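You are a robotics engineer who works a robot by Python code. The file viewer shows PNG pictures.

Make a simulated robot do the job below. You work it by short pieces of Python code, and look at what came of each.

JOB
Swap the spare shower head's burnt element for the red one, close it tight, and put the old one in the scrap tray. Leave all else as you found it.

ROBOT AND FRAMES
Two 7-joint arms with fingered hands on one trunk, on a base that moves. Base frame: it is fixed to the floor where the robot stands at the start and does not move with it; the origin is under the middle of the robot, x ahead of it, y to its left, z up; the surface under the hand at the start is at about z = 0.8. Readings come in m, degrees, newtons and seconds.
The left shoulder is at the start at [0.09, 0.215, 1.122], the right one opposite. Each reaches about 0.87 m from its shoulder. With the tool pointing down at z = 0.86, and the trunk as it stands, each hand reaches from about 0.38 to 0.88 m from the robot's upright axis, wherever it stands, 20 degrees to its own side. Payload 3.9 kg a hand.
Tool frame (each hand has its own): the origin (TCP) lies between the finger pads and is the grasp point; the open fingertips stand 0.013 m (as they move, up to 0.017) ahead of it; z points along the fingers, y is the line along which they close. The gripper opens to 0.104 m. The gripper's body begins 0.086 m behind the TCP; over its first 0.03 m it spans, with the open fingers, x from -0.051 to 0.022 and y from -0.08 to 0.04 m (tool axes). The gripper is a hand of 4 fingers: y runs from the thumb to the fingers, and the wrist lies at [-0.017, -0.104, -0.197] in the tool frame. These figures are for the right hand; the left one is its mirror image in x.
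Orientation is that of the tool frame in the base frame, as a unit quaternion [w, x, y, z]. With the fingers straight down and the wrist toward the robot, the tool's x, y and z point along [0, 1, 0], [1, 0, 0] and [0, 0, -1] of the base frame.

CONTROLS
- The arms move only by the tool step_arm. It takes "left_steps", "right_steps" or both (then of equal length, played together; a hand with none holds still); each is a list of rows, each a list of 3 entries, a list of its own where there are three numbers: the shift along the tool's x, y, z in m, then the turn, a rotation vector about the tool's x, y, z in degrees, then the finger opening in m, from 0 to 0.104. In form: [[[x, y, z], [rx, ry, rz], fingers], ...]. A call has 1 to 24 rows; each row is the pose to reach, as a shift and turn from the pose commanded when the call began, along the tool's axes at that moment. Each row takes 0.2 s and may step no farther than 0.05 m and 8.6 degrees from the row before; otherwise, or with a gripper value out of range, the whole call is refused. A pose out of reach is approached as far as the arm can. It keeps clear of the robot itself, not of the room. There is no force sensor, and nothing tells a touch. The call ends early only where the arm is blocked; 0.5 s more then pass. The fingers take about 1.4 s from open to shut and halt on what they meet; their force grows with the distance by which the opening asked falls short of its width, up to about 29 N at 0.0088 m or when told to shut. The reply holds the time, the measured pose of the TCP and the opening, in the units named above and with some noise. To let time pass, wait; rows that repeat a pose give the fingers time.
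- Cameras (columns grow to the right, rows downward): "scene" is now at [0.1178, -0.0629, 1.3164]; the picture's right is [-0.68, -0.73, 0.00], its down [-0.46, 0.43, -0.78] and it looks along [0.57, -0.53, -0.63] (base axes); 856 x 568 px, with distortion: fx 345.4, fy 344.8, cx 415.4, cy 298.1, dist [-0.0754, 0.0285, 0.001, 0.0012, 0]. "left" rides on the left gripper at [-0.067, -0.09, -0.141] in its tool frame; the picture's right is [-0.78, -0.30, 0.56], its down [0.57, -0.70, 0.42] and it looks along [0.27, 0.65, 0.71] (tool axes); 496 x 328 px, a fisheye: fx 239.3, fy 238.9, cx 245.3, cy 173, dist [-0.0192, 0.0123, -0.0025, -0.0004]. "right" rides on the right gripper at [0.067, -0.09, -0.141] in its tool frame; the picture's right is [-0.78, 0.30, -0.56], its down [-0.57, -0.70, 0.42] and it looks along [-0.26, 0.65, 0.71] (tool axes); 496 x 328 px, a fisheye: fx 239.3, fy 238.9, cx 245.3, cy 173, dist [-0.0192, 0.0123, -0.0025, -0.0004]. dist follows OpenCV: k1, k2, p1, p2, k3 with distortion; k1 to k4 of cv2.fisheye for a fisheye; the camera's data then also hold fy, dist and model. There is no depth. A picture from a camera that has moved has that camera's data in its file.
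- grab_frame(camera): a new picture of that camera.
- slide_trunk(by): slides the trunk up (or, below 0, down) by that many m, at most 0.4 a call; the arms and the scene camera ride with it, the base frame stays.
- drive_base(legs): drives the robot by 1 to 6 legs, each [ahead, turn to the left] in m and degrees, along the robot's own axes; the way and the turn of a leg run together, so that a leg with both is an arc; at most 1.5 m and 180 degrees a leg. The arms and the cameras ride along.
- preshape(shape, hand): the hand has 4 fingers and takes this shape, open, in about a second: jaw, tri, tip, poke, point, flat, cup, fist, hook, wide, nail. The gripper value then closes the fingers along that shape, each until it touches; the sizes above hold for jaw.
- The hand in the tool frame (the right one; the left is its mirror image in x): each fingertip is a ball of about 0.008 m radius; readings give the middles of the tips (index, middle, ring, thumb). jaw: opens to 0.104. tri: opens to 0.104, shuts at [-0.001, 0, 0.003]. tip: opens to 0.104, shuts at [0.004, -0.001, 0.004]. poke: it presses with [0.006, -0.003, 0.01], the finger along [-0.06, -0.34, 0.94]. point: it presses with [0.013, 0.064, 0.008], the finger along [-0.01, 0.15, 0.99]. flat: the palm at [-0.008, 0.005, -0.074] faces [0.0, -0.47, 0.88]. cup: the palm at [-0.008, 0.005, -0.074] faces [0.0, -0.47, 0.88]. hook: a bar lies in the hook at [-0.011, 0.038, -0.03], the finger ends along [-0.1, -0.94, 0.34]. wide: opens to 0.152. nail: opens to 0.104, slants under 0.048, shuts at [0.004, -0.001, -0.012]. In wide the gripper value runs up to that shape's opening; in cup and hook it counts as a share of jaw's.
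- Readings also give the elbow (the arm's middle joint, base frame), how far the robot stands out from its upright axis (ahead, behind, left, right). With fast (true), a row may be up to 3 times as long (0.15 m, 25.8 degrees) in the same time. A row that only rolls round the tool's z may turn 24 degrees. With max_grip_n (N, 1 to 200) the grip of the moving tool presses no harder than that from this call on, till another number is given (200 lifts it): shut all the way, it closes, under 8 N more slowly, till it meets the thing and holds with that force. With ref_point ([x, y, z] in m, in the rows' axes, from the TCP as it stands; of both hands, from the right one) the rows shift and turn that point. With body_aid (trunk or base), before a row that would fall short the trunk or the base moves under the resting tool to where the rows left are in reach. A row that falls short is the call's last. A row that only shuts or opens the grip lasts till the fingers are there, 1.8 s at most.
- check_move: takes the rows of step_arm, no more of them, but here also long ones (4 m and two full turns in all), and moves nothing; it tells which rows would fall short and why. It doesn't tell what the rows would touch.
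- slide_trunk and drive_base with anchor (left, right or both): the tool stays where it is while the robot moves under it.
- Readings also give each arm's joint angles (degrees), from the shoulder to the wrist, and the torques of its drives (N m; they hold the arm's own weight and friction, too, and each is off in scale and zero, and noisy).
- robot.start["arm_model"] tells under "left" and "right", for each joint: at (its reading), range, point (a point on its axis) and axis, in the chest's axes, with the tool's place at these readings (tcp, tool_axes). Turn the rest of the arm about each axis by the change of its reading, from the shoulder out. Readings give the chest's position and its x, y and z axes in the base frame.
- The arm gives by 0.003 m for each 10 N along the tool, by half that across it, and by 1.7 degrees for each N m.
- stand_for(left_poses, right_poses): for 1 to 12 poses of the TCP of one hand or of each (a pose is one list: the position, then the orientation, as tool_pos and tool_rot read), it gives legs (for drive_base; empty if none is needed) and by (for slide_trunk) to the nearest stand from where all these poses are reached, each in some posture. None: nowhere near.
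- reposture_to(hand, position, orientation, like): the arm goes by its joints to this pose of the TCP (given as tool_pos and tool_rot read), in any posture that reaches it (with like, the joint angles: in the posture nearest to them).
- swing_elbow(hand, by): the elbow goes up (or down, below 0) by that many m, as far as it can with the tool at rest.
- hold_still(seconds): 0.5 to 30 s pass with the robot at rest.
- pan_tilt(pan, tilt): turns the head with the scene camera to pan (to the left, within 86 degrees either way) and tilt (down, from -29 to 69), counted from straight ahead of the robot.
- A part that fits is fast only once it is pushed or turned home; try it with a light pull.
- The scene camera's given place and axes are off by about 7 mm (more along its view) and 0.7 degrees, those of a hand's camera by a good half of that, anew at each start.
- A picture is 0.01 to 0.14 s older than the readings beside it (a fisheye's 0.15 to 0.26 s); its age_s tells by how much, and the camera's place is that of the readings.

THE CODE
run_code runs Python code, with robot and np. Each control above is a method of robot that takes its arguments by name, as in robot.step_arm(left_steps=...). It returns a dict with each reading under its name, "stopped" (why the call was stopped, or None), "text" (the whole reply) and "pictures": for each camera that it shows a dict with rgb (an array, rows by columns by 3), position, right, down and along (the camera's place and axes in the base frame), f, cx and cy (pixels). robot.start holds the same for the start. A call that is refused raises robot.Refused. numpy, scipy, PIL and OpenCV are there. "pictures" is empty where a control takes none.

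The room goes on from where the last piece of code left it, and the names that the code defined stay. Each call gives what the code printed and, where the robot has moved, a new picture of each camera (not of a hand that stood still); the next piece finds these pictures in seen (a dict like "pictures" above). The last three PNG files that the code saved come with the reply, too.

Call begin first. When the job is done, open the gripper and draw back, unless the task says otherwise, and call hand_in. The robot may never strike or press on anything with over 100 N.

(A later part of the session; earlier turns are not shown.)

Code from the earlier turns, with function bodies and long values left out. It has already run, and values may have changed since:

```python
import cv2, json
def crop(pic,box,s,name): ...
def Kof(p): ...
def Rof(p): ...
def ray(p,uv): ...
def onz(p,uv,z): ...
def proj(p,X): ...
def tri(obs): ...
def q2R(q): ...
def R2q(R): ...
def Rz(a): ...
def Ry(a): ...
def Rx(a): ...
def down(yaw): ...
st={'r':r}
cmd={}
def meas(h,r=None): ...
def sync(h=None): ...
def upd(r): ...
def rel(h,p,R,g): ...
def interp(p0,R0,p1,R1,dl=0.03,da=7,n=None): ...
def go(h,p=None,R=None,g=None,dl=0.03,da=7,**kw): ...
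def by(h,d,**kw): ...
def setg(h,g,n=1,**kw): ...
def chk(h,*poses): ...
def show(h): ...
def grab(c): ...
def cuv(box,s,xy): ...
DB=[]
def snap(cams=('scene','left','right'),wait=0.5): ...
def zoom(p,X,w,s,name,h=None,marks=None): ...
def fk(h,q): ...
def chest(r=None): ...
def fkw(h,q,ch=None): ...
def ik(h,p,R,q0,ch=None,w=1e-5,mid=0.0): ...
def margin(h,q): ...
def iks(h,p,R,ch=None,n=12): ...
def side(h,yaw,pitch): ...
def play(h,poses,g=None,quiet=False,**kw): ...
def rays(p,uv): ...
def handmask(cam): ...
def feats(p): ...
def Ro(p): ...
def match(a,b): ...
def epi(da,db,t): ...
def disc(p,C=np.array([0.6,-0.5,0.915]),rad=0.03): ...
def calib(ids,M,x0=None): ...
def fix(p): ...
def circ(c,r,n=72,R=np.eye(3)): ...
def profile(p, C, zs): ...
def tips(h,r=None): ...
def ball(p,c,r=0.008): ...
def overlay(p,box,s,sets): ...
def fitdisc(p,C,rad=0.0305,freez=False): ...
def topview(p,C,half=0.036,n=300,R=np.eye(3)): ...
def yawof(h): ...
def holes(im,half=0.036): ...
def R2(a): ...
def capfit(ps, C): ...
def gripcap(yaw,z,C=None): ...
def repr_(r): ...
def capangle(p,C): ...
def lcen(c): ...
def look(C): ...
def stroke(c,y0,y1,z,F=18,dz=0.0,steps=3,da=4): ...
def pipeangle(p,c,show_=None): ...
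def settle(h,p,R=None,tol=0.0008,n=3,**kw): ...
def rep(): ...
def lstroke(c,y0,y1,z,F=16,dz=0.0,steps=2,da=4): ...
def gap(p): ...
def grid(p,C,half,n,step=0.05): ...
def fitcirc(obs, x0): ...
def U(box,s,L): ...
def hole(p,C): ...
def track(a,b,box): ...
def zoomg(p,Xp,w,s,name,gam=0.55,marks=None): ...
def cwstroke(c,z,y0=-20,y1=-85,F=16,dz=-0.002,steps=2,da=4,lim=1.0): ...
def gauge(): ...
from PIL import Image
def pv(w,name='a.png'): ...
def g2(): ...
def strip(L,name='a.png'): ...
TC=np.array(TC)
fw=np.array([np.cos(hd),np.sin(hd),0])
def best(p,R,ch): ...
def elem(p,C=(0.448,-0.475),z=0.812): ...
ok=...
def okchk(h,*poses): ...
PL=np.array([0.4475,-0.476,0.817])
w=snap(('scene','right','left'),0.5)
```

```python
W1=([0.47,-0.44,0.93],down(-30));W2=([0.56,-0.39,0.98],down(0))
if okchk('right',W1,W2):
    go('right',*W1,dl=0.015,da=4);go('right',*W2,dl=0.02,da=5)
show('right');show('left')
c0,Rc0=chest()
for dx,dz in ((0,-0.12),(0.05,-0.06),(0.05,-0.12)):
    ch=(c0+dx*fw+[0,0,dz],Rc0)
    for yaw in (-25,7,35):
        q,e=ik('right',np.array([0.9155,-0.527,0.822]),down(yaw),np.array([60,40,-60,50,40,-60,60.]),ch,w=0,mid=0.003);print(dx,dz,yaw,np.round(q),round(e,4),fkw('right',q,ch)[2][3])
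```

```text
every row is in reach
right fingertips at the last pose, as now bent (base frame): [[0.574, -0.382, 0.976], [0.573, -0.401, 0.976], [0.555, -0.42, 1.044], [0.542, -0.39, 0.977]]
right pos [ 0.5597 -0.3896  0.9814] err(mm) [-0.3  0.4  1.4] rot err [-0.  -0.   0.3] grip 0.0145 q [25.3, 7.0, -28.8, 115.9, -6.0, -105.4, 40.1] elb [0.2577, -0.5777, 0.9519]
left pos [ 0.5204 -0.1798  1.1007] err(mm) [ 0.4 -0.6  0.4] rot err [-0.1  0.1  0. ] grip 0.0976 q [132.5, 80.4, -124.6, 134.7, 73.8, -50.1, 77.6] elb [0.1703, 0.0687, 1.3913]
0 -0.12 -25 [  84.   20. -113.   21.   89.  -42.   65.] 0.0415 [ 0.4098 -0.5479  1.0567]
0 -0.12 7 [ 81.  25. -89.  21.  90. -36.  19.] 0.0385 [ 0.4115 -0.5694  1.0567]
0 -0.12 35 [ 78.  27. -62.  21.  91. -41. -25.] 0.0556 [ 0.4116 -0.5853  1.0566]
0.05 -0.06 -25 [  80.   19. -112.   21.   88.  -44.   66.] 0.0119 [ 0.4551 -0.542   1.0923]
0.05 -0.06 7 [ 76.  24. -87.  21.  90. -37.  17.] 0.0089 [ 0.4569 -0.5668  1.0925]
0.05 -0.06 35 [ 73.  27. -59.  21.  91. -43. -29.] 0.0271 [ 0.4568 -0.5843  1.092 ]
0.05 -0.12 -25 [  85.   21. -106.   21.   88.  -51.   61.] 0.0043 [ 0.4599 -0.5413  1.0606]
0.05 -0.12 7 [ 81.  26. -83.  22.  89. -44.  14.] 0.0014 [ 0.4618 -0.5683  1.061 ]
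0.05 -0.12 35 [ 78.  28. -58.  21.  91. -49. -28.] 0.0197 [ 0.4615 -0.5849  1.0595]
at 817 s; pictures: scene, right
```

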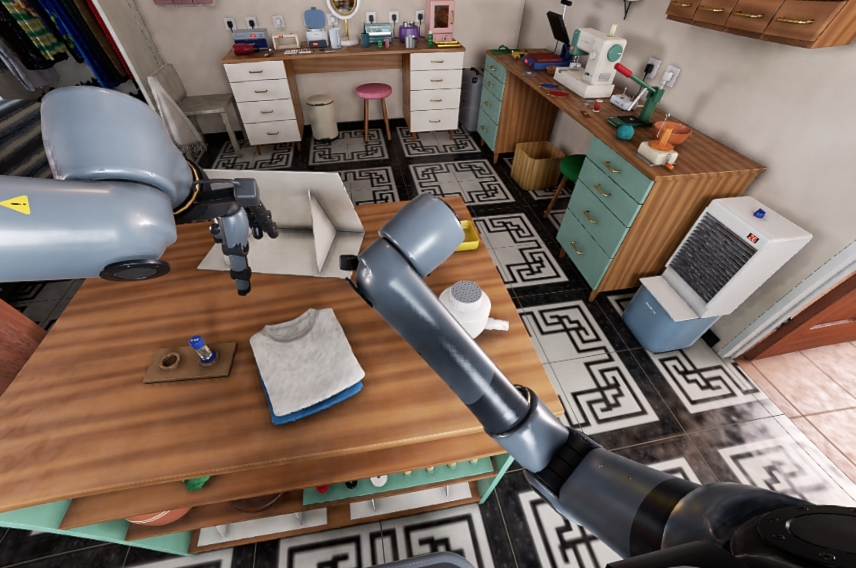

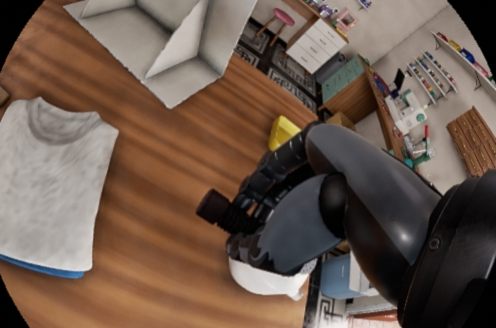

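```python
upd(robot.swing_elbow(hand='right',by=0.2));sync('right');show('right')
upd(robot.pan_tilt(pan=0,tilt=69));w=snap(('scene',),0.5);print(robot.start.get('stands out'))
```

```text
right pos [ 0.5598 -0.39    0.9815] err(mm) [0. 0. 0.] rot err [0. 0. 0.] grip 0.0145 q [58.3, 55.1, -64.3, 125.7, 38.3, -88.8, 86.6] elb [0.3577, -0.7375, 1.1423]
[0.682, 0.235, 0.343, 0.561]
at 821 s; pictures: scene
```

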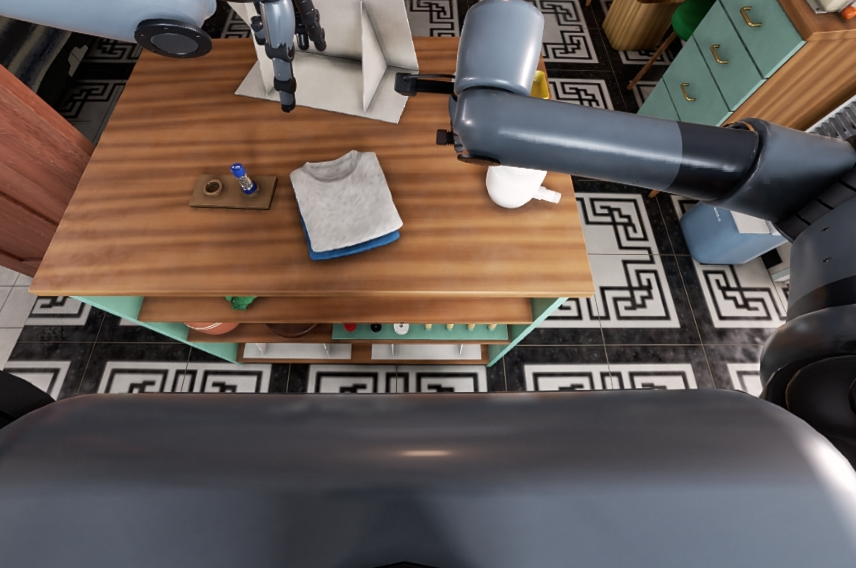

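```python
for uv in ((240,362),(487,365),(400,391)): 
    q_=onz(fix(w['scene']),np.array(uv,float),0.0);print(q_,(q_-[0.012,-0.374,0])@fw)
upd(robot.pan_tilt(pan=-10,tilt=45))
Wl=([0.44,-0.08,1.08],down(-50))
if okchk('left',Wl): go('left',*Wl,dl=0.02,da=5)
w=snap(('left',),0.5);print(w['left']['position'],w['left']['along'])
Image.fromarray(w['left']['rgb']).resize((992,656),Image.BICUBIC).save('a.png')
```

```text
[0.3103 0.3658 0.    ] 0.3825943311241918
[ 0.4097 -0.6302  0.    ] 0.3650425150785268
[ 0.2717 -0.2959  0.    ] 0.26701823682179954
every row is in reach
left fingertips at the last pose, as now bent (base frame): [[0.467, -0.132, 1.077], [0.485, -0.117, 1.077], [0.458, -0.056, 1.135], [0.403, -0.036, 1.079]]
[ 0.3297 -0.0549  1.221 ] [ 0.6187 -0.3298 -0.7131]
at 825 s; pictures: scene, left, a.png
```

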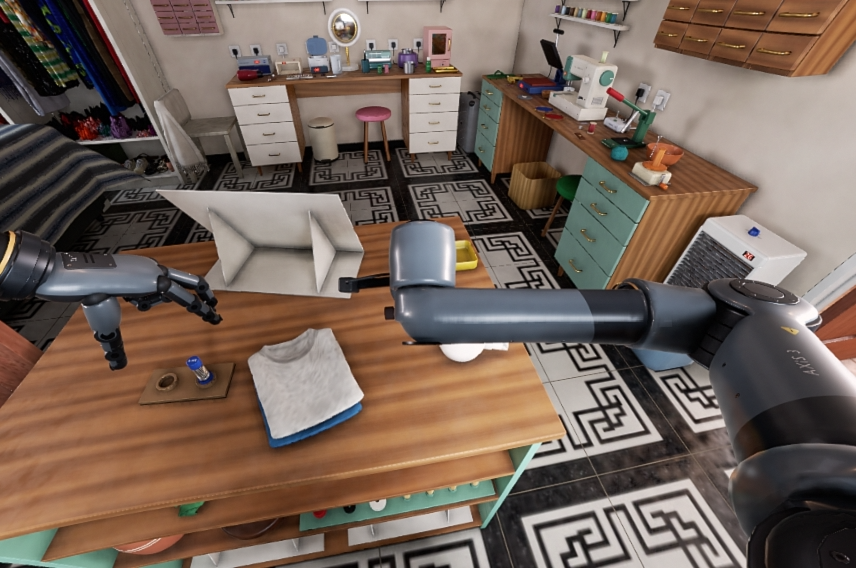

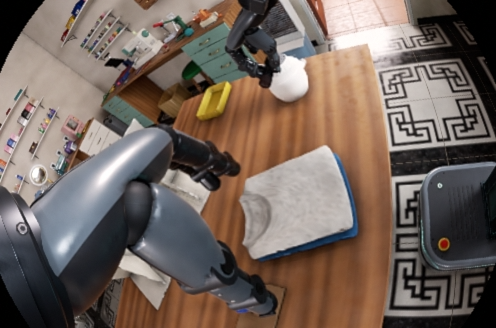

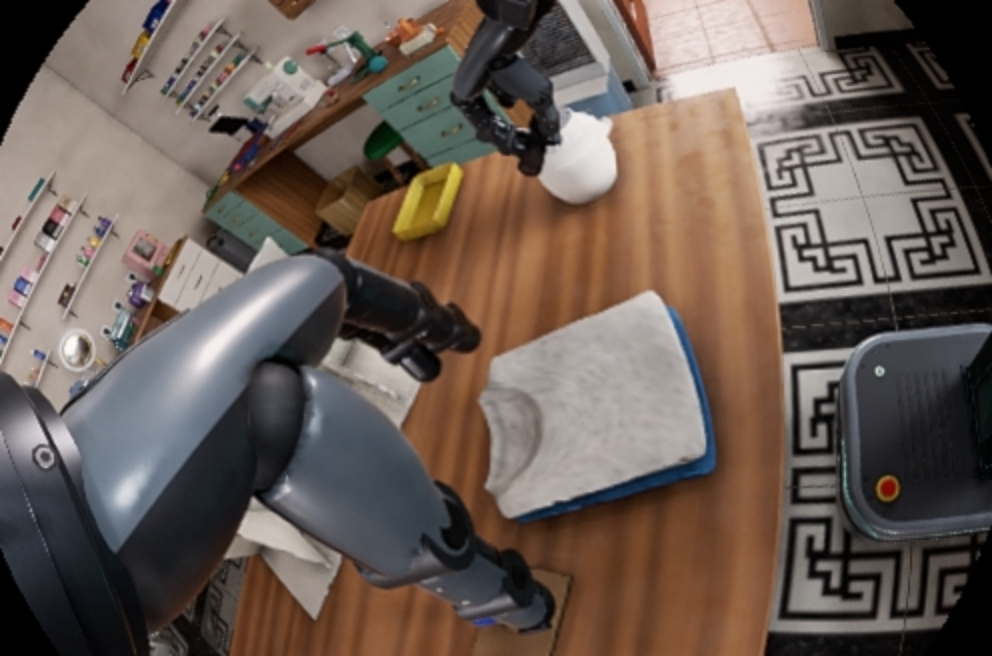

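```python
fr=[(onz(fix(w['left']),np.array([419.,215.]),z_)-[0.012,-0.374,0])@fw for z_ in (0.05,0.15,0.3)];print(fr)
W3=([0.62,-0.40,1.09],down(5))
if max(fr)<0.275 and okchk('right',W3):
    go('right',*W3,dl=0.02,da=5)
    r=upd(robot.drive_base(legs=[[0.065,0]]));print(r['stopped'],r['robot x, y, heading']);sync()
    r=upd(robot.slide_trunk(by=-0.10));print(r['stopped']);sync();show('right');show('left')
    w=snap(('scene','right','left'),0.5)
```

```text
[np.float64(0.2200781563054396), np.float64(0.23123331112045614), np.float64(0.24796604334298092)]
every row is in reach
right fingertips at the last pose, as now bent (base frame): [[0.633, -0.391, 1.084], [0.634, -0.41, 1.084], [0.617, -0.43, 1.153], [0.602, -0.402, 1.085]]
None [0.0783, -0.366, 6.7]
None
right pos [ 0.6857 -0.3932  0.9876] err(mm) [0. 0. 0.] rot err [0. 0. 0.] grip 0.0139 q [68.1, 56.1, -54.5, 115.4, 53.4, -88.2, 70.8] elb [0.4385, -0.7235, 1.0918]
left pos [ 0.5046 -0.074   0.9827] err(mm) [0. 0. 0.] rot err [0. 0. 0.] grip 0.0976 q [128.5, 110.3, -121.6, 132.8, 119.1, -49.7, -21.2] elb [0.1197, 0.1349, 1.2139]
at 831 s; pictures: scene, right, left
```

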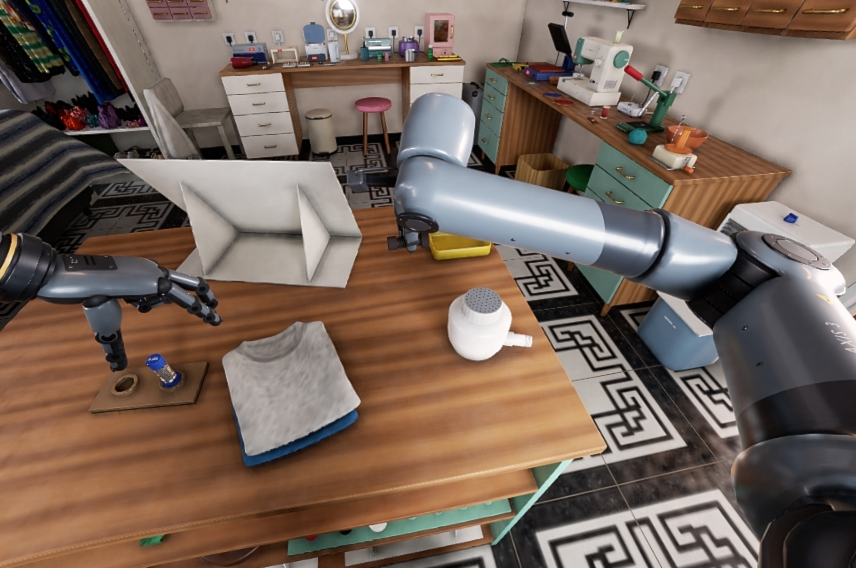

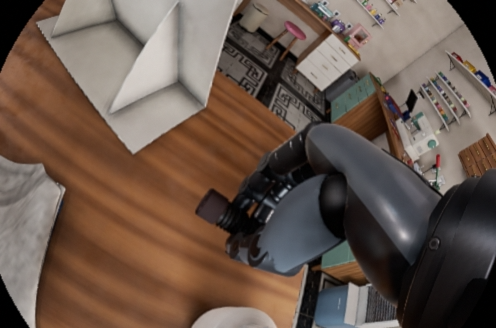

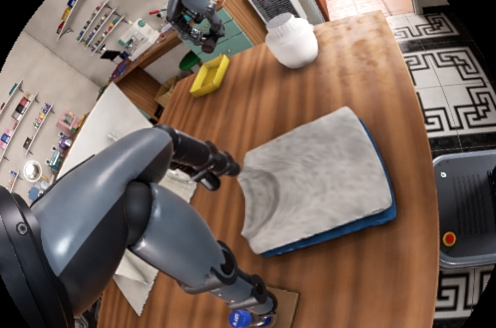

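```python
RT=Rz(5)@Ry(-5)@down(0);print(RT[:,2]);PT=np.array([0.9145,-0.527,0.821])
W4=([0.80,-0.45,0.97],down(5));W5=(PT+[0,0,0.06],RT)
if okchk('right',W4,W5,(PT,RT)):
    go('right',*W4,dl=0.02,da=5);show('right');go('right',*W5,dl=0.015,da=4);show('right')
    w=snap(('scene','right','left'),0.5)
    mk=np.vstack([TC,[PT[0],PT[1],0.829]])
    ims_=[]
    for c in ('scene','right','left'):
        im=topview(w[c],[PT[0],PT[1],0.829],0.1,480).copy()
        for q_ in mk: cv2.circle(im,(int((0.1-(q_[1]-PT[1]))/0.2*479),int((0.1-(q_[0]-PT[0]))/0.2*479)),4,(255,0,0),-1)
        ims_.append(im)
    Image.fromarray(np.hstack(ims_)).save('a.png')
```

```text
[ 0.0868  0.0076 -0.9962]
every row is in reach
right fingertips at the last pose, as now bent (base frame): [[0.93, -0.519, 0.818], [0.931, -0.538, 0.818], [0.909, -0.559, 0.885], [0.899, -0.53, 0.816]]
right pos [ 0.8021 -0.4512  0.9678] err(mm) [ 2.1 -1.2 -2.2] rot err [-0.1  0.2  0.1] grip 0.0139 q [69.2, 52.4, -55.0, 90.4, 55.1, -75.9, 52.4] elb [0.4462, -0.7079, 1.0861]
right pos [ 0.9146 -0.5291  0.8798] err(mm) [ 0.1 -2.1 -1.2] rot err [ 0.   0.2 -0.2] grip 0.0128 q [68.5, 41.8, -59.4, 55.8, 55.0, -51.9, 35.1] elb [0.461, -0.663, 1.0605]
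at 837 s; pictures: scene, right, a.png
```

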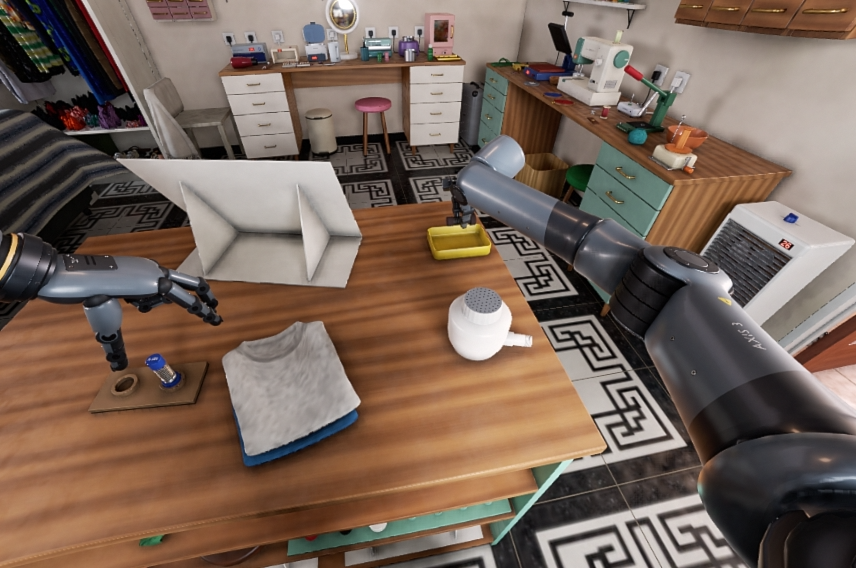

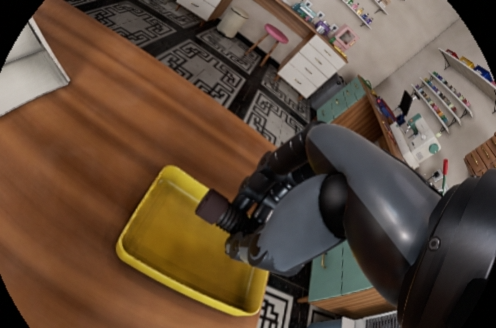

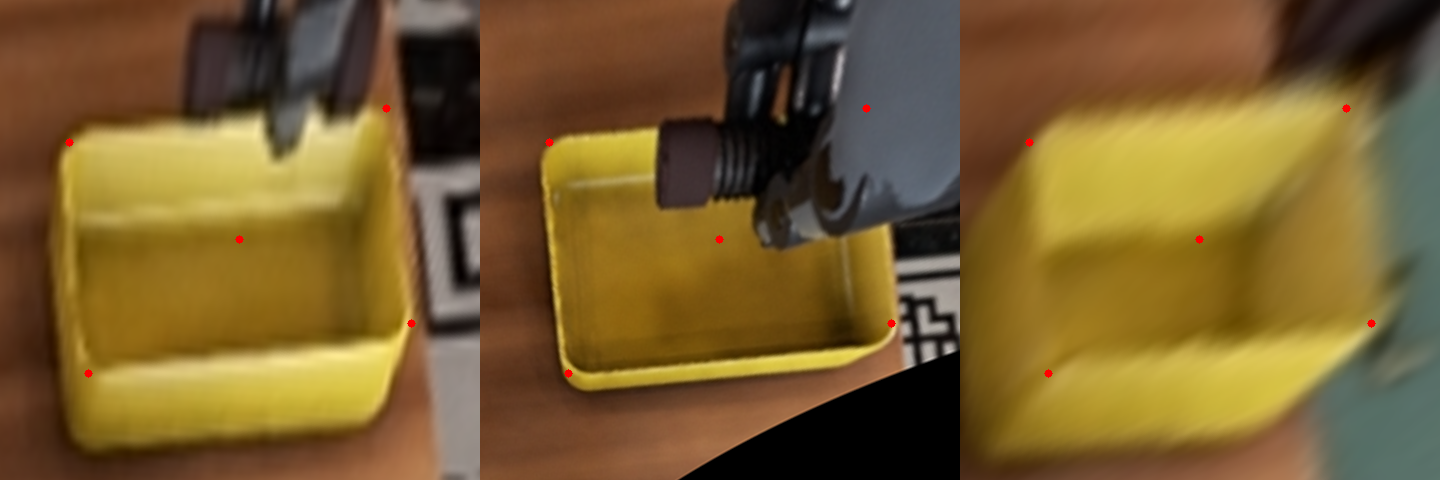

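```python
PT=np.array([0.9145,-0.5235,0.8215])
go('right',PT+[0,0,0.015],dl=0.009);show('right')
go('right',PT,dl=0.005);show('right')
w=snap(('right',),0.5);zoomg(w['right'],meas('right')[0],110,3,'a.png',gam=0.8)
if abs(meas('right')[0][2]-PT[2])<0.003:
    setg('right',0.02,1,max_grip_n=3);setg('right',0.032,2);show('right')
    w=snap(('right',),0.5);zoomg(w['right'],meas('right')[0],110,3,'b.png',gam=0.8)
    go('right',PT+[0,0,0.06],dl=0.008);show('right')
```

```text
right pos [ 0.9163 -0.5254  0.8352] err(mm) [ 1.8 -1.9 -1.3] rot err [ 0.   0.2 -0.2] grip 0.0128 q [66.0, 38.5, -60.4, 52.0, 52.9, -47.6, 35.6] elb [0.4591, -0.6489, 1.0398]
right pos [ 0.9167 -0.5241  0.8218] err(mm) [ 2.2 -0.6  0.3] rot err [ 0.   0.2 -0.2] grip 0.0128 q [65.4, 37.1, -60.7, 49.9, 52.5, -46.0, 35.3] elb [0.4589, -0.6484, 1.032]
a.png pic 373 box (133, 109) s 3
right pos [ 0.9164 -0.5245  0.8223] err(mm) [ 1.9 -1.   0.8] rot err [-0.1  0.  -0.1] grip 0.0318 q [65.4, 37.2, -60.7, 50.0, 52.4, -46.0, 35.4] elb [0.4602, -0.6457, 1.0355]
b.png pic 374 box (133, 110) s 3
right pos [ 0.9148 -0.5241  0.8798] err(mm) [ 0.3 -0.6 -1.7] rot err [-0.1  0.  -0.1] grip 0.0319 q [68.8, 42.0, -60.0, 56.6, 55.0, -52.1, 36.0] elb [0.4629, -0.6605, 1.0605]
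at 844 s; pictures: scene, right, a.png, b.png
```

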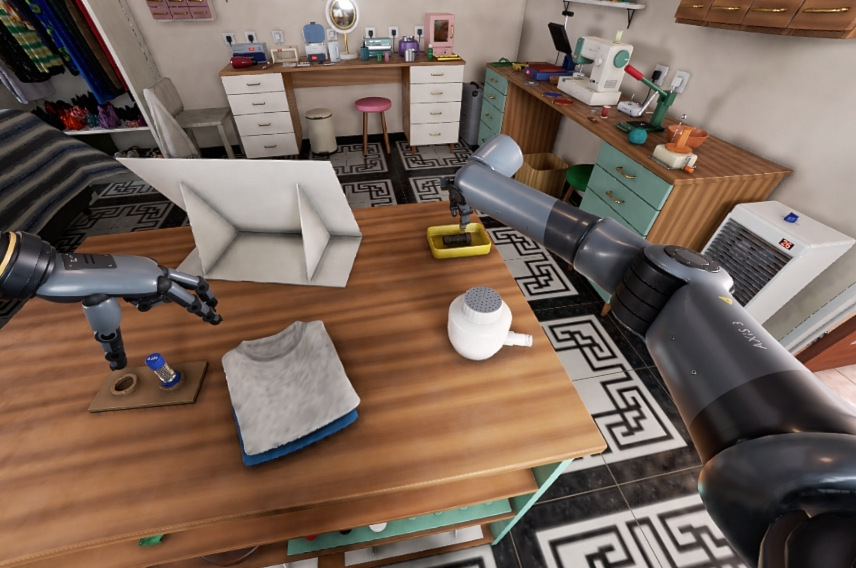

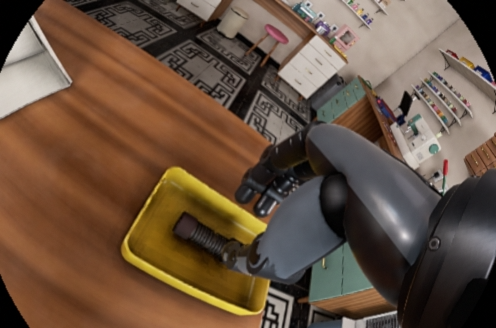

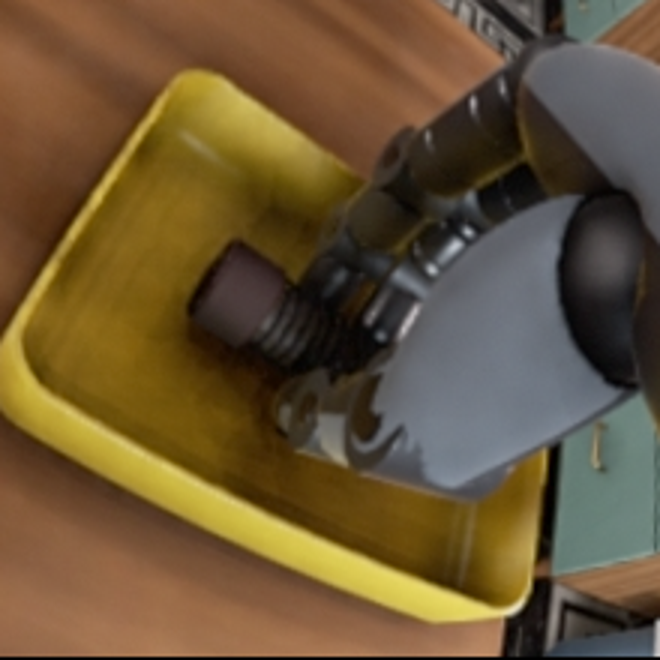

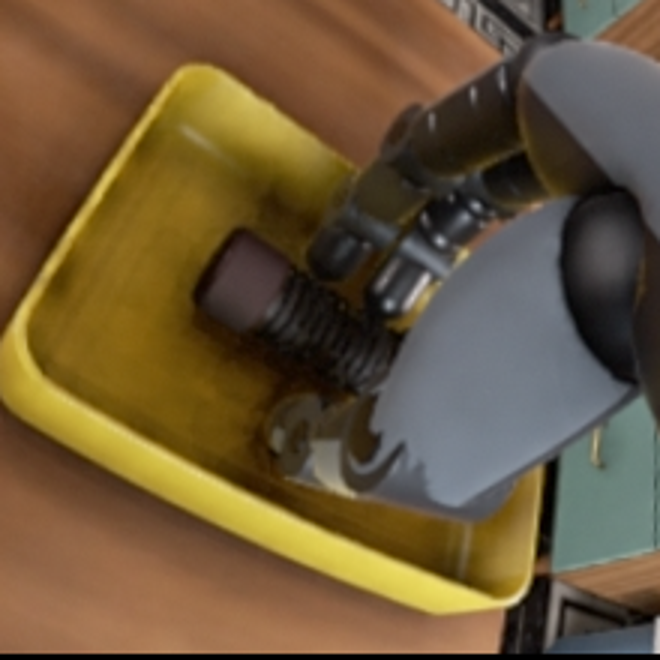

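```python
W6=([0.86,-0.52,0.97],down(5))
if okchk('right',W6): go('right',*W6,dl=0.015,da=4)
r=upd(robot.slide_trunk(by=0.06));sync()
r=upd(robot.drive_base(legs=[[-0.065,0]]));print(r['stopped'],r['robot x, y, heading']);sync()
W7=([0.58,-0.68,1.04],side('right',76.7,60))
if okchk('right',W7): go('right',*W7,g=0.09,dl=0.02,da=4)
show('right');show('left')
WF=snap(('scene','right','left'),0.5)
print(capfit([WF['scene'],WF['right']],[0.611,-0.509,0.9125]))
ims_=[]
for i in (11,20,26,39,48,50,67,69,104,106,130,132,137,139,WF['scene']['i'],WF['right']['i']):
    C_=[0.61,-0.51,0.9125]
    try:
        a_,c_,s_=capangle(DB[i],C_);print(i,DB[i]['cam'],a_,c_,s_,pipeangle(DB[i],c_))
    except Exception as e: print(i,e)
```

```text
every row is in reach
right fingertips at the last pose, as now bent (base frame): [[0.885, -0.51, 0.966], [0.886, -0.53, 0.966], [0.857, -0.552, 1.024], [0.838, -0.523, 0.967]]
None [0.0123, -0.3717, 6.5]
every row is in reach
right fingertips at the last pose, as now bent (base frame): [[0.604, -0.677, 1.042], [0.6, -0.694, 1.032], [0.559, -0.731, 1.073], [0.555, -0.674, 1.038]]
right pos [ 0.5765 -0.6785  1.0403] err(mm) [-3.5  1.5  0.3] rot err [ 0.2 -0.2 -0. ] grip 0.0916 q [31.1, 127.1, -42.5, 129.1, 101.5, -19.4, 60.3] elb [0.1244, -0.8261, 1.3217]
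left pos [ 0.4421 -0.0825  1.0412] err(mm) [-2.8 -2.8  0.1] rot err [0. 0. 0.] grip 0.0976 q [127.3, 110.2, -120.3, 132.8, 119.3, -49.8, -21.0] elb [0.0579, 0.1269, 1.2711]
((array([ 0.6115, -0.5093,  0.9119]), [0.0001, 0.0001]), [('ang 22', 3.93), ('ang 22', 4.68)])
11 right ang 0 [ 0.609 -0.511] 4.19 (-103.0, 0.96)
20 right ang 0 [ 0.6103 -0.511 ] 3.4 (-103.0, 0.99)
26 left ang 0 [ 0.6095 -0.5101] 3.49 (-85.9, 1.0)
39 scene ang -2 [ 0.6147 -0.5136] 2.4 (-82.4, 1.0)
48 scene ang 9 [ 0.6199 -0.521 ] 4.03 (-62.8, 1.0)
50 right ang 9 [ 0.6188 -0.5201] 4.8 (-99.2, 0.94)
67 scene ang 20 [ 0.6192 -0.5177] 4.13 (-64.0, 1.0)
69 right ang 19 [ 0.6179 -0.5179] 4.8 (-99.5, 0.94)
104 scene ang 8 [ 0.6251 -0.5299] 4.15 (-71.1, 1.0)
106 right ang 8 [ 0.6242 -0.5312] 4.8 (-114.8, 0.93)
130 left ang 26 [ 0.6303 -0.5281] 0.9 (-56.0, 1.0)
132 scene ang -18 [ 0.6266 -0.5251] 0.77 (-51.8, 1.0)
137 scene ang -13 [ 0.6136 -0.5101] 4.09 (-68.6, 1.0)
139 right ang -13 [ 0.6118 -0.5088] 4.8 (-105.5, 0.96)
375 scene ang 22 [ 0.6112 -0.5092] 3.94 (-103.8, 1.0)
376 right ang 22 [ 0.6112 -0.5097] 4.67 (-104.5, 0.97)
at 853 s; pictures: scene, right, left
```

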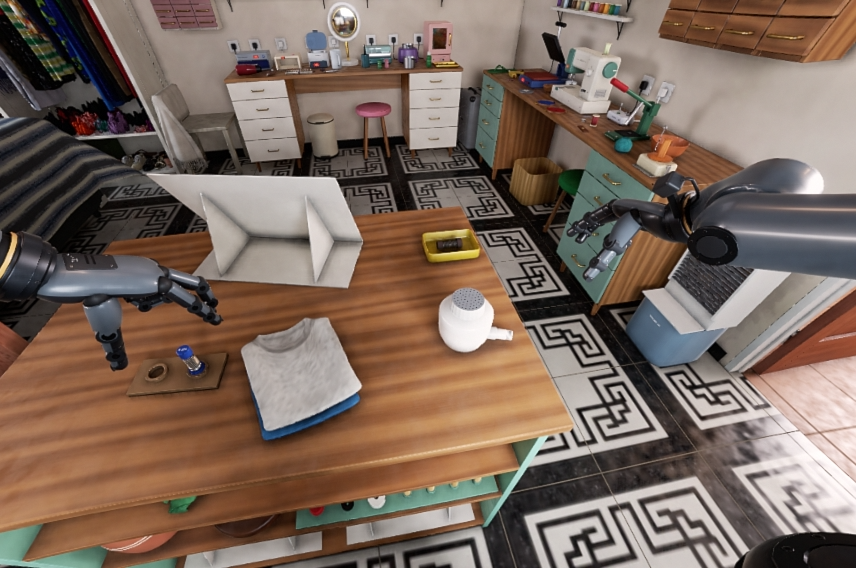

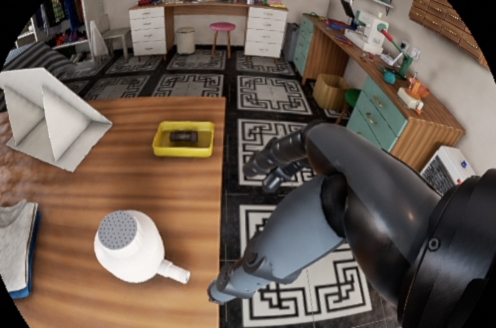

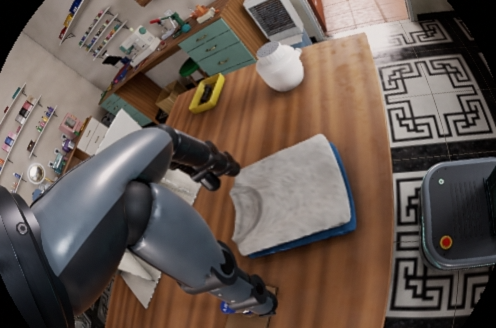

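```python
def yw2(r_,h):
    R=q2R(r_[h+'_tool_rot']);return np.degrees(np.arctan2(R[1,1],R[0,1]))
for i in list(range(69,172))+list(range(179,182))+list(range(272,314)):
    p_=DB[i];r_=p_['r']
    if p_['cam']=='scene' and i not in (104,109,119,137): continue
    C_=[0.612,-0.515,0.9125] if i<141 else [0.611,-0.51,0.915]
    if 110<i<120: C_=[0.614,-0.53,0.9125]
    if i in (179,180,181) or 272<=i<282 and r_['left_tool_pos'][0]>0.68: C_=[0.721,-0.38,0.845]
    a_,c_,s_=capangle(p_,C_)
    print(i,p_['cam'][0],r_['time_s'],'L%.0f %.3f %.3f'%(yw2(r_,'left'),r_['left_grip_width'],r_['left_tool_pos'][2]),'R%.0f %.3f'%(yw2(r_,'right'),r_['right_grip_width']),a_ if s_>2.2 else '-',pipeangle(p_,c_) if s_>2.2 and i<141 else '')
```

```text
69 r 160.6 L38 0.096 0.859 R30 0.092 ang 19 (-99.5, 0.94)
70 l 163.5 L38 0.096 0.859 R30 0.087 ang 21 (-53.8, 1.0)
71 r 163.5 L38 0.096 0.859 R30 0.087 ang 20 (-99.5, 0.95)
72 l 166.2 L38 0.096 0.859 R30 0.060 ang 21 (-54.4, 1.0)
73 r 166.2 L38 0.096 0.859 R30 0.060 ang 21 (-100.0, 0.89)
74 l 167.6 L38 0.096 0.858 R26 0.061 ang 19 (-53.5, 1.0)
75 r 167.6 L38 0.096 0.858 R26 0.061 ang 18 (-100.5, 0.98)
76 l 168.9 L38 0.096 0.858 R21 0.060 ang 20 (-57.7, 1.0)
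77 r 168.9 L38 0.096 0.858 R21 0.060 ang 19 (-100.0, 0.96)
78 l 170.6 L39 0.096 0.857 R29 0.060 ang 21 (-53.9, 1.0)
79 r 170.6 L39 0.096 0.857 R29 0.060 ang 21 (-99.0, 0.95)
80 l 172.0 L39 0.096 0.857 R35 0.059 ang 22 (-51.4, 1.0)
81 r 172.0 L39 0.096 0.857 R35 0.059 ang 21 (-99.0, 0.88)
82 l 173.2 L39 0.096 0.858 R41 0.059 ang 22 (-53.9, 1.0)
83 r 173.2 L39 0.096 0.858 R41 0.059 ang 22 (-98.2, 0.74)
84 l 178.4 L38 0.096 0.858 R20 0.058 ang 21 (-51.6, 1.0)
85 r 178.4 L38 0.096 0.858 R20 0.058 ang 21 (-100.5, 0.91)
86 l 179.3 L38 0.096 0.858 R20 0.058 ang 20 (-51.6, 1.0)
87 r 179.3 L38 0.096 0.858 R20 0.058 ang 21 (-100.2, 0.93)
88 l 180.4 L38 0.096 0.859 R20 0.058 - 
89 r 180.4 L38 0.096 0.859 R20 0.058 ang 21 (-100.0, 0.94)
90 r 181.7 L38 0.096 0.857 R20 0.053 ang 21 (-99.5, 0.93)
91 r 182.4 L39 0.096 0.857 R23 0.054 ang 23 (-97.5, 0.98)
92 r 183.1 L39 0.096 0.857 R27 0.053 ang 22 (-98.5, 0.92)
93 r 184.0 L39 0.096 0.857 R30 0.052 ang 25 (-98.0, 0.91)
94 r 185.0 L39 0.091 0.859 R35 0.051 - 
95 r 185.9 L39 0.091 0.859 R39 0.051 - 
97 l 190.2 L38 0.129 0.858 R40 0.058 ang -20 (-48.2, 1.0)
98 r 190.2 L38 0.129 0.858 R40 0.058 ang -20 (-113.2, 0.48)
99 r 195.3 L38 0.110 0.857 R40 0.057 ang -21 (-112.0, 0.43)
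100 r 196.2 L39 0.109 0.858 R47 0.057 ang -15 (-109.0, 0.42)
101 r 197.3 L39 0.109 0.857 R59 0.057 ang -2 (-107.0, 0.44)
102 r 198.6 L39 0.106 0.857 R74 0.055 ang 4 (-111.0, 0.82)
103 r 199.9 L39 0.109 0.857 R89 0.054 ang 9 (-110.8, 0.93)
104 s 206.0 L38 0.102 0.857 R30 0.091 ang 8 (-72.7, 1.0)
105 l 206.0 L38 0.102 0.857 R30 0.091 ang 8 (-50.2, 1.0)
106 r 206.0 L38 0.102 0.857 R30 0.091 ang 8 (-114.5, 0.93)
107 l 208.0 L38 0.136 0.857 R30 0.091 ang 7 (-50.5, 1.0)
108 r 208.0 L38 0.136 0.857 R30 0.091 ang 6 (-115.2, 0.93)
109 s 218.8 L38 0.136 0.859 R30 0.089 ang 22 (-100.2, 1.0)
110 l 218.8 L38 0.136 0.859 R30 0.089 ang 22 (-54.0, 1.0)
111 r 218.8 L38 0.136 0.859 R30 0.089 ang 23 (-100.5, 0.93)
112 l 223.4 L38 0.082 0.858 R0 0.089 - 
113 r 223.4 L38 0.082 0.858 R0 0.089 - 
114 r 228.3 L38 0.081 0.856 R15 0.059 ang 1 (-115.5, 0.96)
115 r 229.5 L38 0.090 0.856 R30 0.059 ang 15 (-114.2, 0.65)
116 r 230.8 L38 0.081 0.856 R45 0.059 ang -28 (-109.5, 0.47)
117 r 231.9 L38 0.090 0.856 R60 0.059 ang -15 (-108.2, 0.53)
118 r 233.0 L38 0.090 0.856 R75 0.059 ang 0 (-107.2, 0.84)
119 s 233.5 L38 0.090 0.856 R75 0.059 ang 0 (-109.2, 1.0)
120 l 239.3 L38 0.133 0.858 R75 0.059 ang 1 (-48.2, 1.0)
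121 r 239.3 L38 0.133 0.858 R75 0.059 ang 0 (-108.8, 0.86)
123 l 244.9 L38 0.098 0.857 R75 0.057 ang 0 (-49.2, 1.0)
124 r 244.9 L38 0.098 0.857 R75 0.057 ang 0 (-109.0, 0.85)
126 l 247.1 L38 0.107 0.857 R75 0.091 ang 1 (-49.0, 1.0)
127 r 247.1 L38 0.107 0.857 R75 0.091 ang 1 (-109.0, 0.8)
128 l 250.7 L38 0.102 0.857 R-0 0.091 - 
129 r 250.7 L38 0.102 0.857 R-0 0.091 - 
130 l 254.7 L38 0.102 0.857 R30 0.091 - 
131 r 254.7 L38 0.102 0.857 R30 0.091 - 
133 r 259.9 L38 0.102 1.038 R-0 0.089 - 
135 r 264.8 L38 0.102 1.038 R-0 0.059 - 
137 s 275.9 L38 0.102 1.040 R40 0.091 ang -13 (-68.5, 1.0)
138 l 275.9 L38 0.102 1.040 R40 0.091 ang -13 (-31.0, 0.34)
139 r 275.9 L38 0.102 1.040 R40 0.091 ang -13 (-105.5, 0.96)
141 l 280.2 L38 0.102 1.040 R-13 0.054 ang -13 
142 r 280.2 L38 0.102 1.040 R-13 0.054 ang -14 
144 l 285.3 L38 0.102 1.040 R-14 0.016 ang -13 
145 r 285.3 L38 0.102 1.040 R-14 0.016 ang -14 
147 l 293.7 L-40 0.091 0.997 R-13 0.015 ang -14 
148 r 293.7 L-40 0.091 0.997 R-13 0.015 ang -14 
149 l 308.8 L-53 0.060 0.909 R-13 0.015 ang 19 
150 l 310.9 L-20 0.060 0.909 R-13 0.015 ang -10 
151 r 311.4 L-20 0.060 0.909 R-13 0.015 ang -10 
152 r 312.4 L-20 0.060 0.911 R-13 0.015 ang -10 
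153 l 325.3 L-20 0.058 0.910 R-14 0.014 ang -4 
154 r 325.8 L-20 0.058 0.910 R-14 0.014 ang -4 
155 r 326.7 L-20 0.058 0.911 R-13 0.014 ang -5 
156 l 337.5 L-20 0.059 0.909 R-13 0.014 ang -1 
157 r 338.0 L-20 0.059 0.909 R-13 0.014 ang -1 
158 r 339.0 L-20 0.059 0.911 R-13 0.015 ang 0 
159 l 350.8 L-20 0.059 0.910 R-13 0.014 ang 5 
160 r 351.3 L-20 0.059 0.910 R-13 0.014 ang 6 
161 r 352.4 L-20 0.059 0.911 R-13 0.014 - 
162 l 363.8 L-20 0.059 0.910 R-13 0.014 ang 9 
163 r 364.3 L-20 0.059 0.910 R-13 0.014 ang 10 
164 r 365.3 L-20 0.059 0.912 R-13 0.014 - 
165 l 377.8 L-20 0.059 0.911 R-13 0.014 ang 14 
166 r 378.3 L-20 0.059 0.911 R-13 0.014 - 
167 r 379.2 L-20 0.059 0.911 R-13 0.014 - 
168 l 391.1 L-20 0.058 0.912 R-14 0.014 ang 19 
169 r 391.6 L-20 0.058 0.912 R-14 0.014 - 
170 r 392.6 L-20 0.058 0.915 R-13 0.014 - 
171 r 394.6 L-20 0.058 0.927 R-13 0.014 - 
180 l 406.9 L-30 0.058 0.839 R-14 0.014 ang 9 
181 r 406.9 L-30 0.058 0.839 R-14 0.014 - 
272 r 577.1 L-88 0.039 0.896 R-13 0.015 - 
273 r 577.7 L-88 0.039 0.895 R-14 0.015 - 
274 r 578.3 L-88 0.039 0.897 R-13 0.015 - 
275 r 579.0 L-88 0.039 0.897 R-13 0.015 - 
276 r 579.4 L-88 0.039 0.897 R-13 0.015 - 
278 l 586.6 L-30 0.091 0.956 R-13 0.015 - 
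279 r 586.6 L-30 0.091 0.956 R-13 0.015 - 
280 l 588.5 L-30 0.091 0.932 R-13 0.015 ang 8 
283 l 603.8 L-20 0.056 0.933 R-13 0.015 - 
284 r 603.8 L-20 0.056 0.933 R-13 0.015 - 
286 l 608.0 L-20 0.056 0.913 R-13 0.015 ang 19 
287 r 608.0 L-20 0.056 0.913 R-13 0.015 ang 20 
288 l 612.9 L-85 0.056 0.912 R-13 0.015 ang 15 
289 r 612.9 L-85 0.056 0.912 R-13 0.015 ang 16 
290 l 615.5 L-85 0.088 0.911 R-13 0.015 ang 15 
291 r 615.5 L-85 0.088 0.911 R-13 0.015 ang 15 
292 l 624.7 L-85 0.058 0.910 R-13 0.015 ang 11 
293 r 624.7 L-85 0.058 0.910 R-13 0.015 ang 12 
294 r 625.8 L-85 0.058 0.912 R-13 0.015 ang 11 
295 l 638.1 L-85 0.059 0.910 R-13 0.015 ang 7 
296 r 638.1 L-85 0.059 0.910 R-13 0.015 ang 8 
297 l 651.0 L-85 0.059 0.910 R-13 0.015 ang 1 
298 r 651.0 L-85 0.059 0.910 R-13 0.015 ang 2 
299 l 662.6 L-85 0.059 0.909 R-14 0.015 ang -2 
300 r 662.6 L-85 0.059 0.909 R-14 0.015 ang -1 
301 l 674.0 L-85 0.057 0.907 R-13 0.015 ang -7 
302 r 674.0 L-85 0.057 0.907 R-13 0.015 ang -8 
303 l 685.5 L-85 0.059 0.907 R-14 0.015 ang -11 
304 r 685.5 L-85 0.059 0.907 R-14 0.015 ang -10 
305 l 696.7 L-85 0.058 0.907 R-13 0.015 ang -15 
306 r 696.7 L-85 0.058 0.907 R-13 0.015 ang -13 
307 l 709.2 L-85 0.059 0.905 R-14 0.015 ang -20 
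308 r 709.2 L-85 0.059 0.905 R-14 0.015 ang -19 
309 l 725.1 L-85 0.057 0.906 R-13 0.015 ang -24 
310 r 725.1 L-85 0.057 0.906 R-13 0.015 ang -23 
311 l 741.8 L-85 0.056 0.904 R-13 0.015 ang -26 
312 r 741.8 L-85 0.056 0.904 R-13 0.015 ang -27 
313 l 752.3 L-37 0.055 0.906 R-14 0.015 ang 19
at 853 s; pictures: none, as the robot has not moved
```

```python
op=[(145,106),(148,106),(151,170),(154,236),(157,299),(160,365),(163,429),(166,494),(169,559)]
cl=[(287,559.5),(289,495),(291,495),(293,431),(296,367),(298,301),(300,238),(302,173),(304,109),(306,45),(308,-20),(310,-84),(312,-146)]
def cr(i): 
    a=np.array(Image.fromarray(DB[i]['rgb']).crop((60,150,230,250)).resize((340,200),Image.BICUBIC)).astype(float)
    m=np.percentile(a.mean(2),80);return np.clip((a-m*0.6)/(m*0.45)*255,0,255).astype(np.uint8)
def sheet(L,name,nc=4):
    ts=[]
    for i,a in L:
        t=cr(i).copy();cv2.putText(t,'%d %d'%(i,a),(5,15),0,0.5,(255,0,0),1);ts.append(t)
    while len(ts)%nc: ts.append(ts[0]*0)
    Image.fromarray(np.vstack([np.hstack(ts[k:k+nc]) for k in range(0,len(ts),nc)])).save(name)
sheet(op,'a.png');sheet(cl,'b.png')
print([(a,gap(DB[i])) for i,a in op]);print([(a,gap(DB[i])) for i,a in cl])
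```

```text
[(106, 0.35), (106, 0.36), (170, 0.49), (236, 0.7), (299, 0.88), (365, 0.96), (429, 1.14), (494, 1.34), (559, 1.32)]
[(559.5, 1.51), (495, 1.47), (495, 1.48), (431, 1.31), (367, 1.17), (301, 0.93), (238, 0.76), (173, 0.57), (109, 0.38), (45, 0.16), (-20, 0.03), (-84, 0.0), (-146, 0.01)]
at 853 s; pictures: a.png, b.png
```

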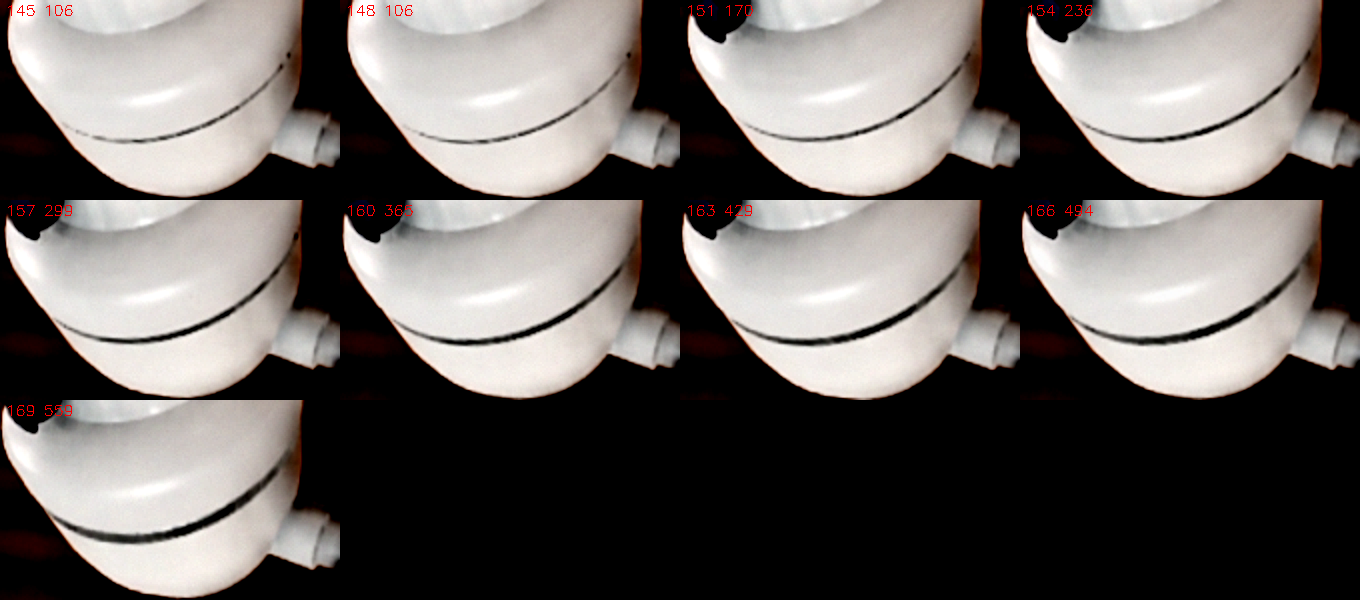

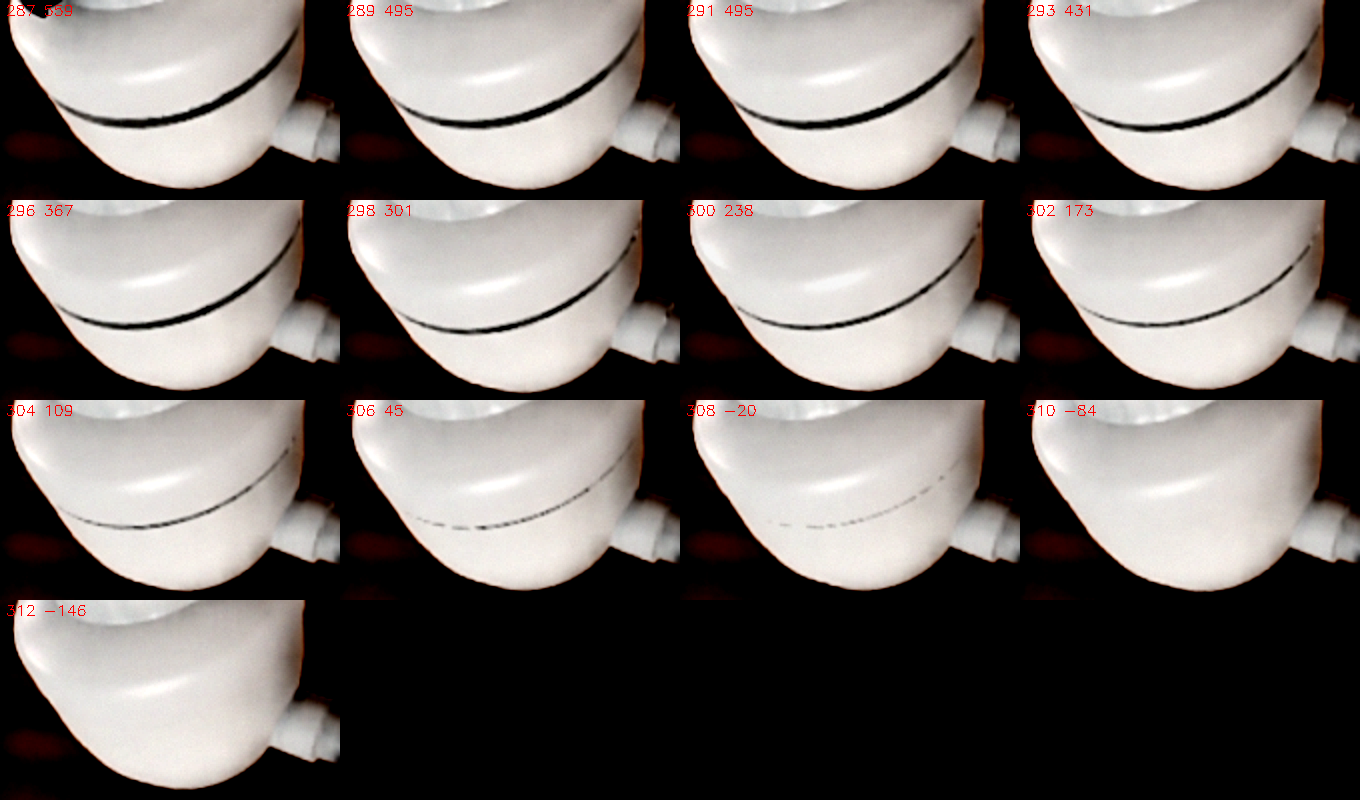

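```python
HC=np.array([0.6113,-0.5095,0.918]);a_=np.radians(-104.3)
PP2=np.array([HC[0]+0.088*np.cos(a_),HC[1]+0.088*np.sin(a_),0.8265]);RP2=side('right',75.7,60);print(PP2)
A_=(PP2-0.09*RP2[:,2],RP2);B_=(PP2-0.035*RP2[:,2],RP2)
if okchk('right',A_,B_,(PP2,RP2)):
    go('right',*A_,g=0.05,dl=0.015,da=4);go('right',*B_,dl=0.01);show('right')
    w=snap(('right','scene'),0.5)
    zoomg(w['right'],PP2,70,5,'a.png',gam=1,marks=[PP2,[HC[0],HC[1],0.912]])
```

```text
[ 0.5896 -0.5948  0.8265]
every row is in reach
right fingertips at the last pose, as now bent (base frame): [[0.641, -0.596, 0.83], [0.637, -0.616, 0.819], [0.568, -0.645, 0.859], [0.536, -0.582, 0.824]]
right pos [ 0.5851 -0.6128  0.8562] err(mm) [-0.1 -1.1 -0.6] rot err [-0.2  0.1  0. ] grip 0.0502 q [20.1, 94.9, -55.3, 120.8, 19.9, -22.1, 114.6] elb [0.1948, -0.866, 1.1716]
a.png pic 378 box (151, 163) s 5
at 858 s; pictures: scene, right, a.png
```

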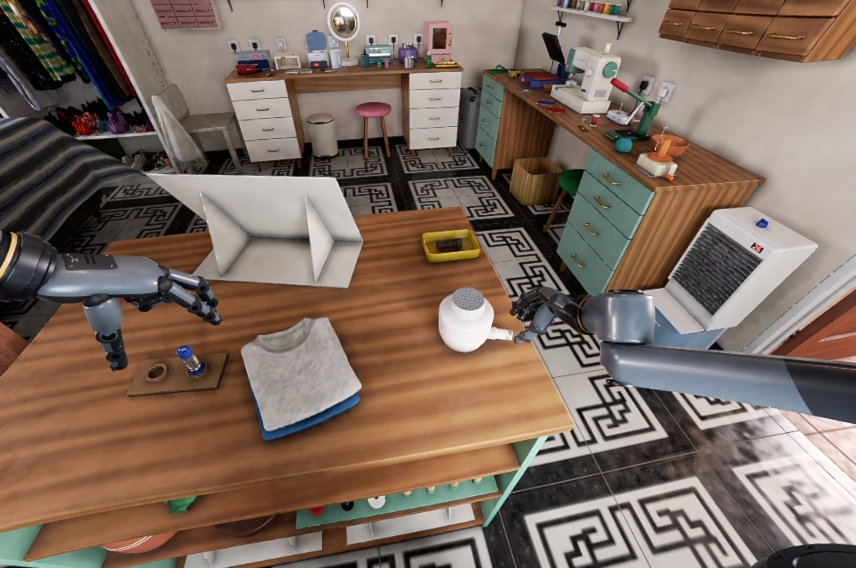

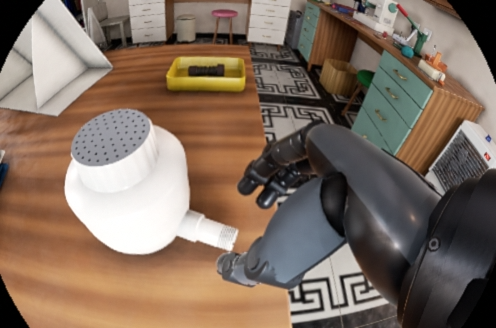

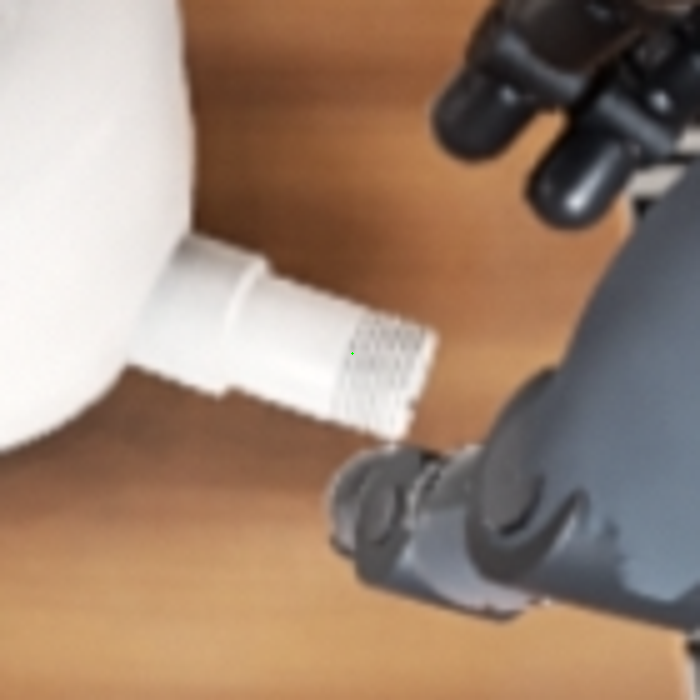

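```python
PP2=np.array([HC[0]+0.087*np.cos(a_),HC[1]+0.087*np.sin(a_),0.8262])
print(settle('right',PP2,tol=0.001,n=2,dl=0.009))
setg('right',0.012,2,max_grip_n=5);setg('right',0.005,2,max_grip_n=200);show('right')
L1=([0.55,-0.36,1.02],down(-20));L2=([HC[0],HC[1],0.97],down(-20));L3=([HC[0],HC[1],0.903],down(-20));L4=([HC[0],HC[1],0.90],down(-70))
if okchk('left',L1,L2,L3,L4):
    go('left',*L1,g=0.095,dl=0.025,da=5);go('left',*L2,dl=0.02);show('left')
    w=snap(('scene','left','right'),0.5);print(capfit([w['left'],w['right']],[HC[0],HC[1],0.9125]));pv(w)
```

```text
[-0.     -0.0001 -0.0011]
right pos [ 0.5902 -0.5938  0.825 ] err(mm) [-0.  -0.2 -0.6] rot err [-0.1 -0.  -0. ] grip 0.0136 q [19.2, 86.9, -55.6, 117.4, 15.7, -25.3, 114.2] elb [0.203, -0.8623, 1.1359]
every row is in reach
left fingertips at the last pose, as now bent (base frame): [[0.617, -0.57, 0.897], [0.639, -0.562, 0.898], [0.635, -0.495, 0.955], [0.589, -0.457, 0.899]]
left pos [ 0.6104 -0.5131  0.9692] err(mm) [-0.9 -3.6 -0.8] rot err [ 0.1  0.1 -0.3] grip 0.0908 q [114.6, 17.7, -106.6, 86.4, 77.1, -43.3, 78.5] elb [0.3463, -0.1777, 1.2866]
((array([ 0.6094, -0.5105,  0.9143]), [0.0007, 0.0007]), [('ang 21', 4.8), ('ang 21', 4.8)])
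(array([ 0.6094, -0.5105,  0.9143]), [0.0007, 0.0007]) [('ang 21', 4.8), ('ang 21', 4.8)]
at 868 s; pictures: scene, right, left, a.png
```

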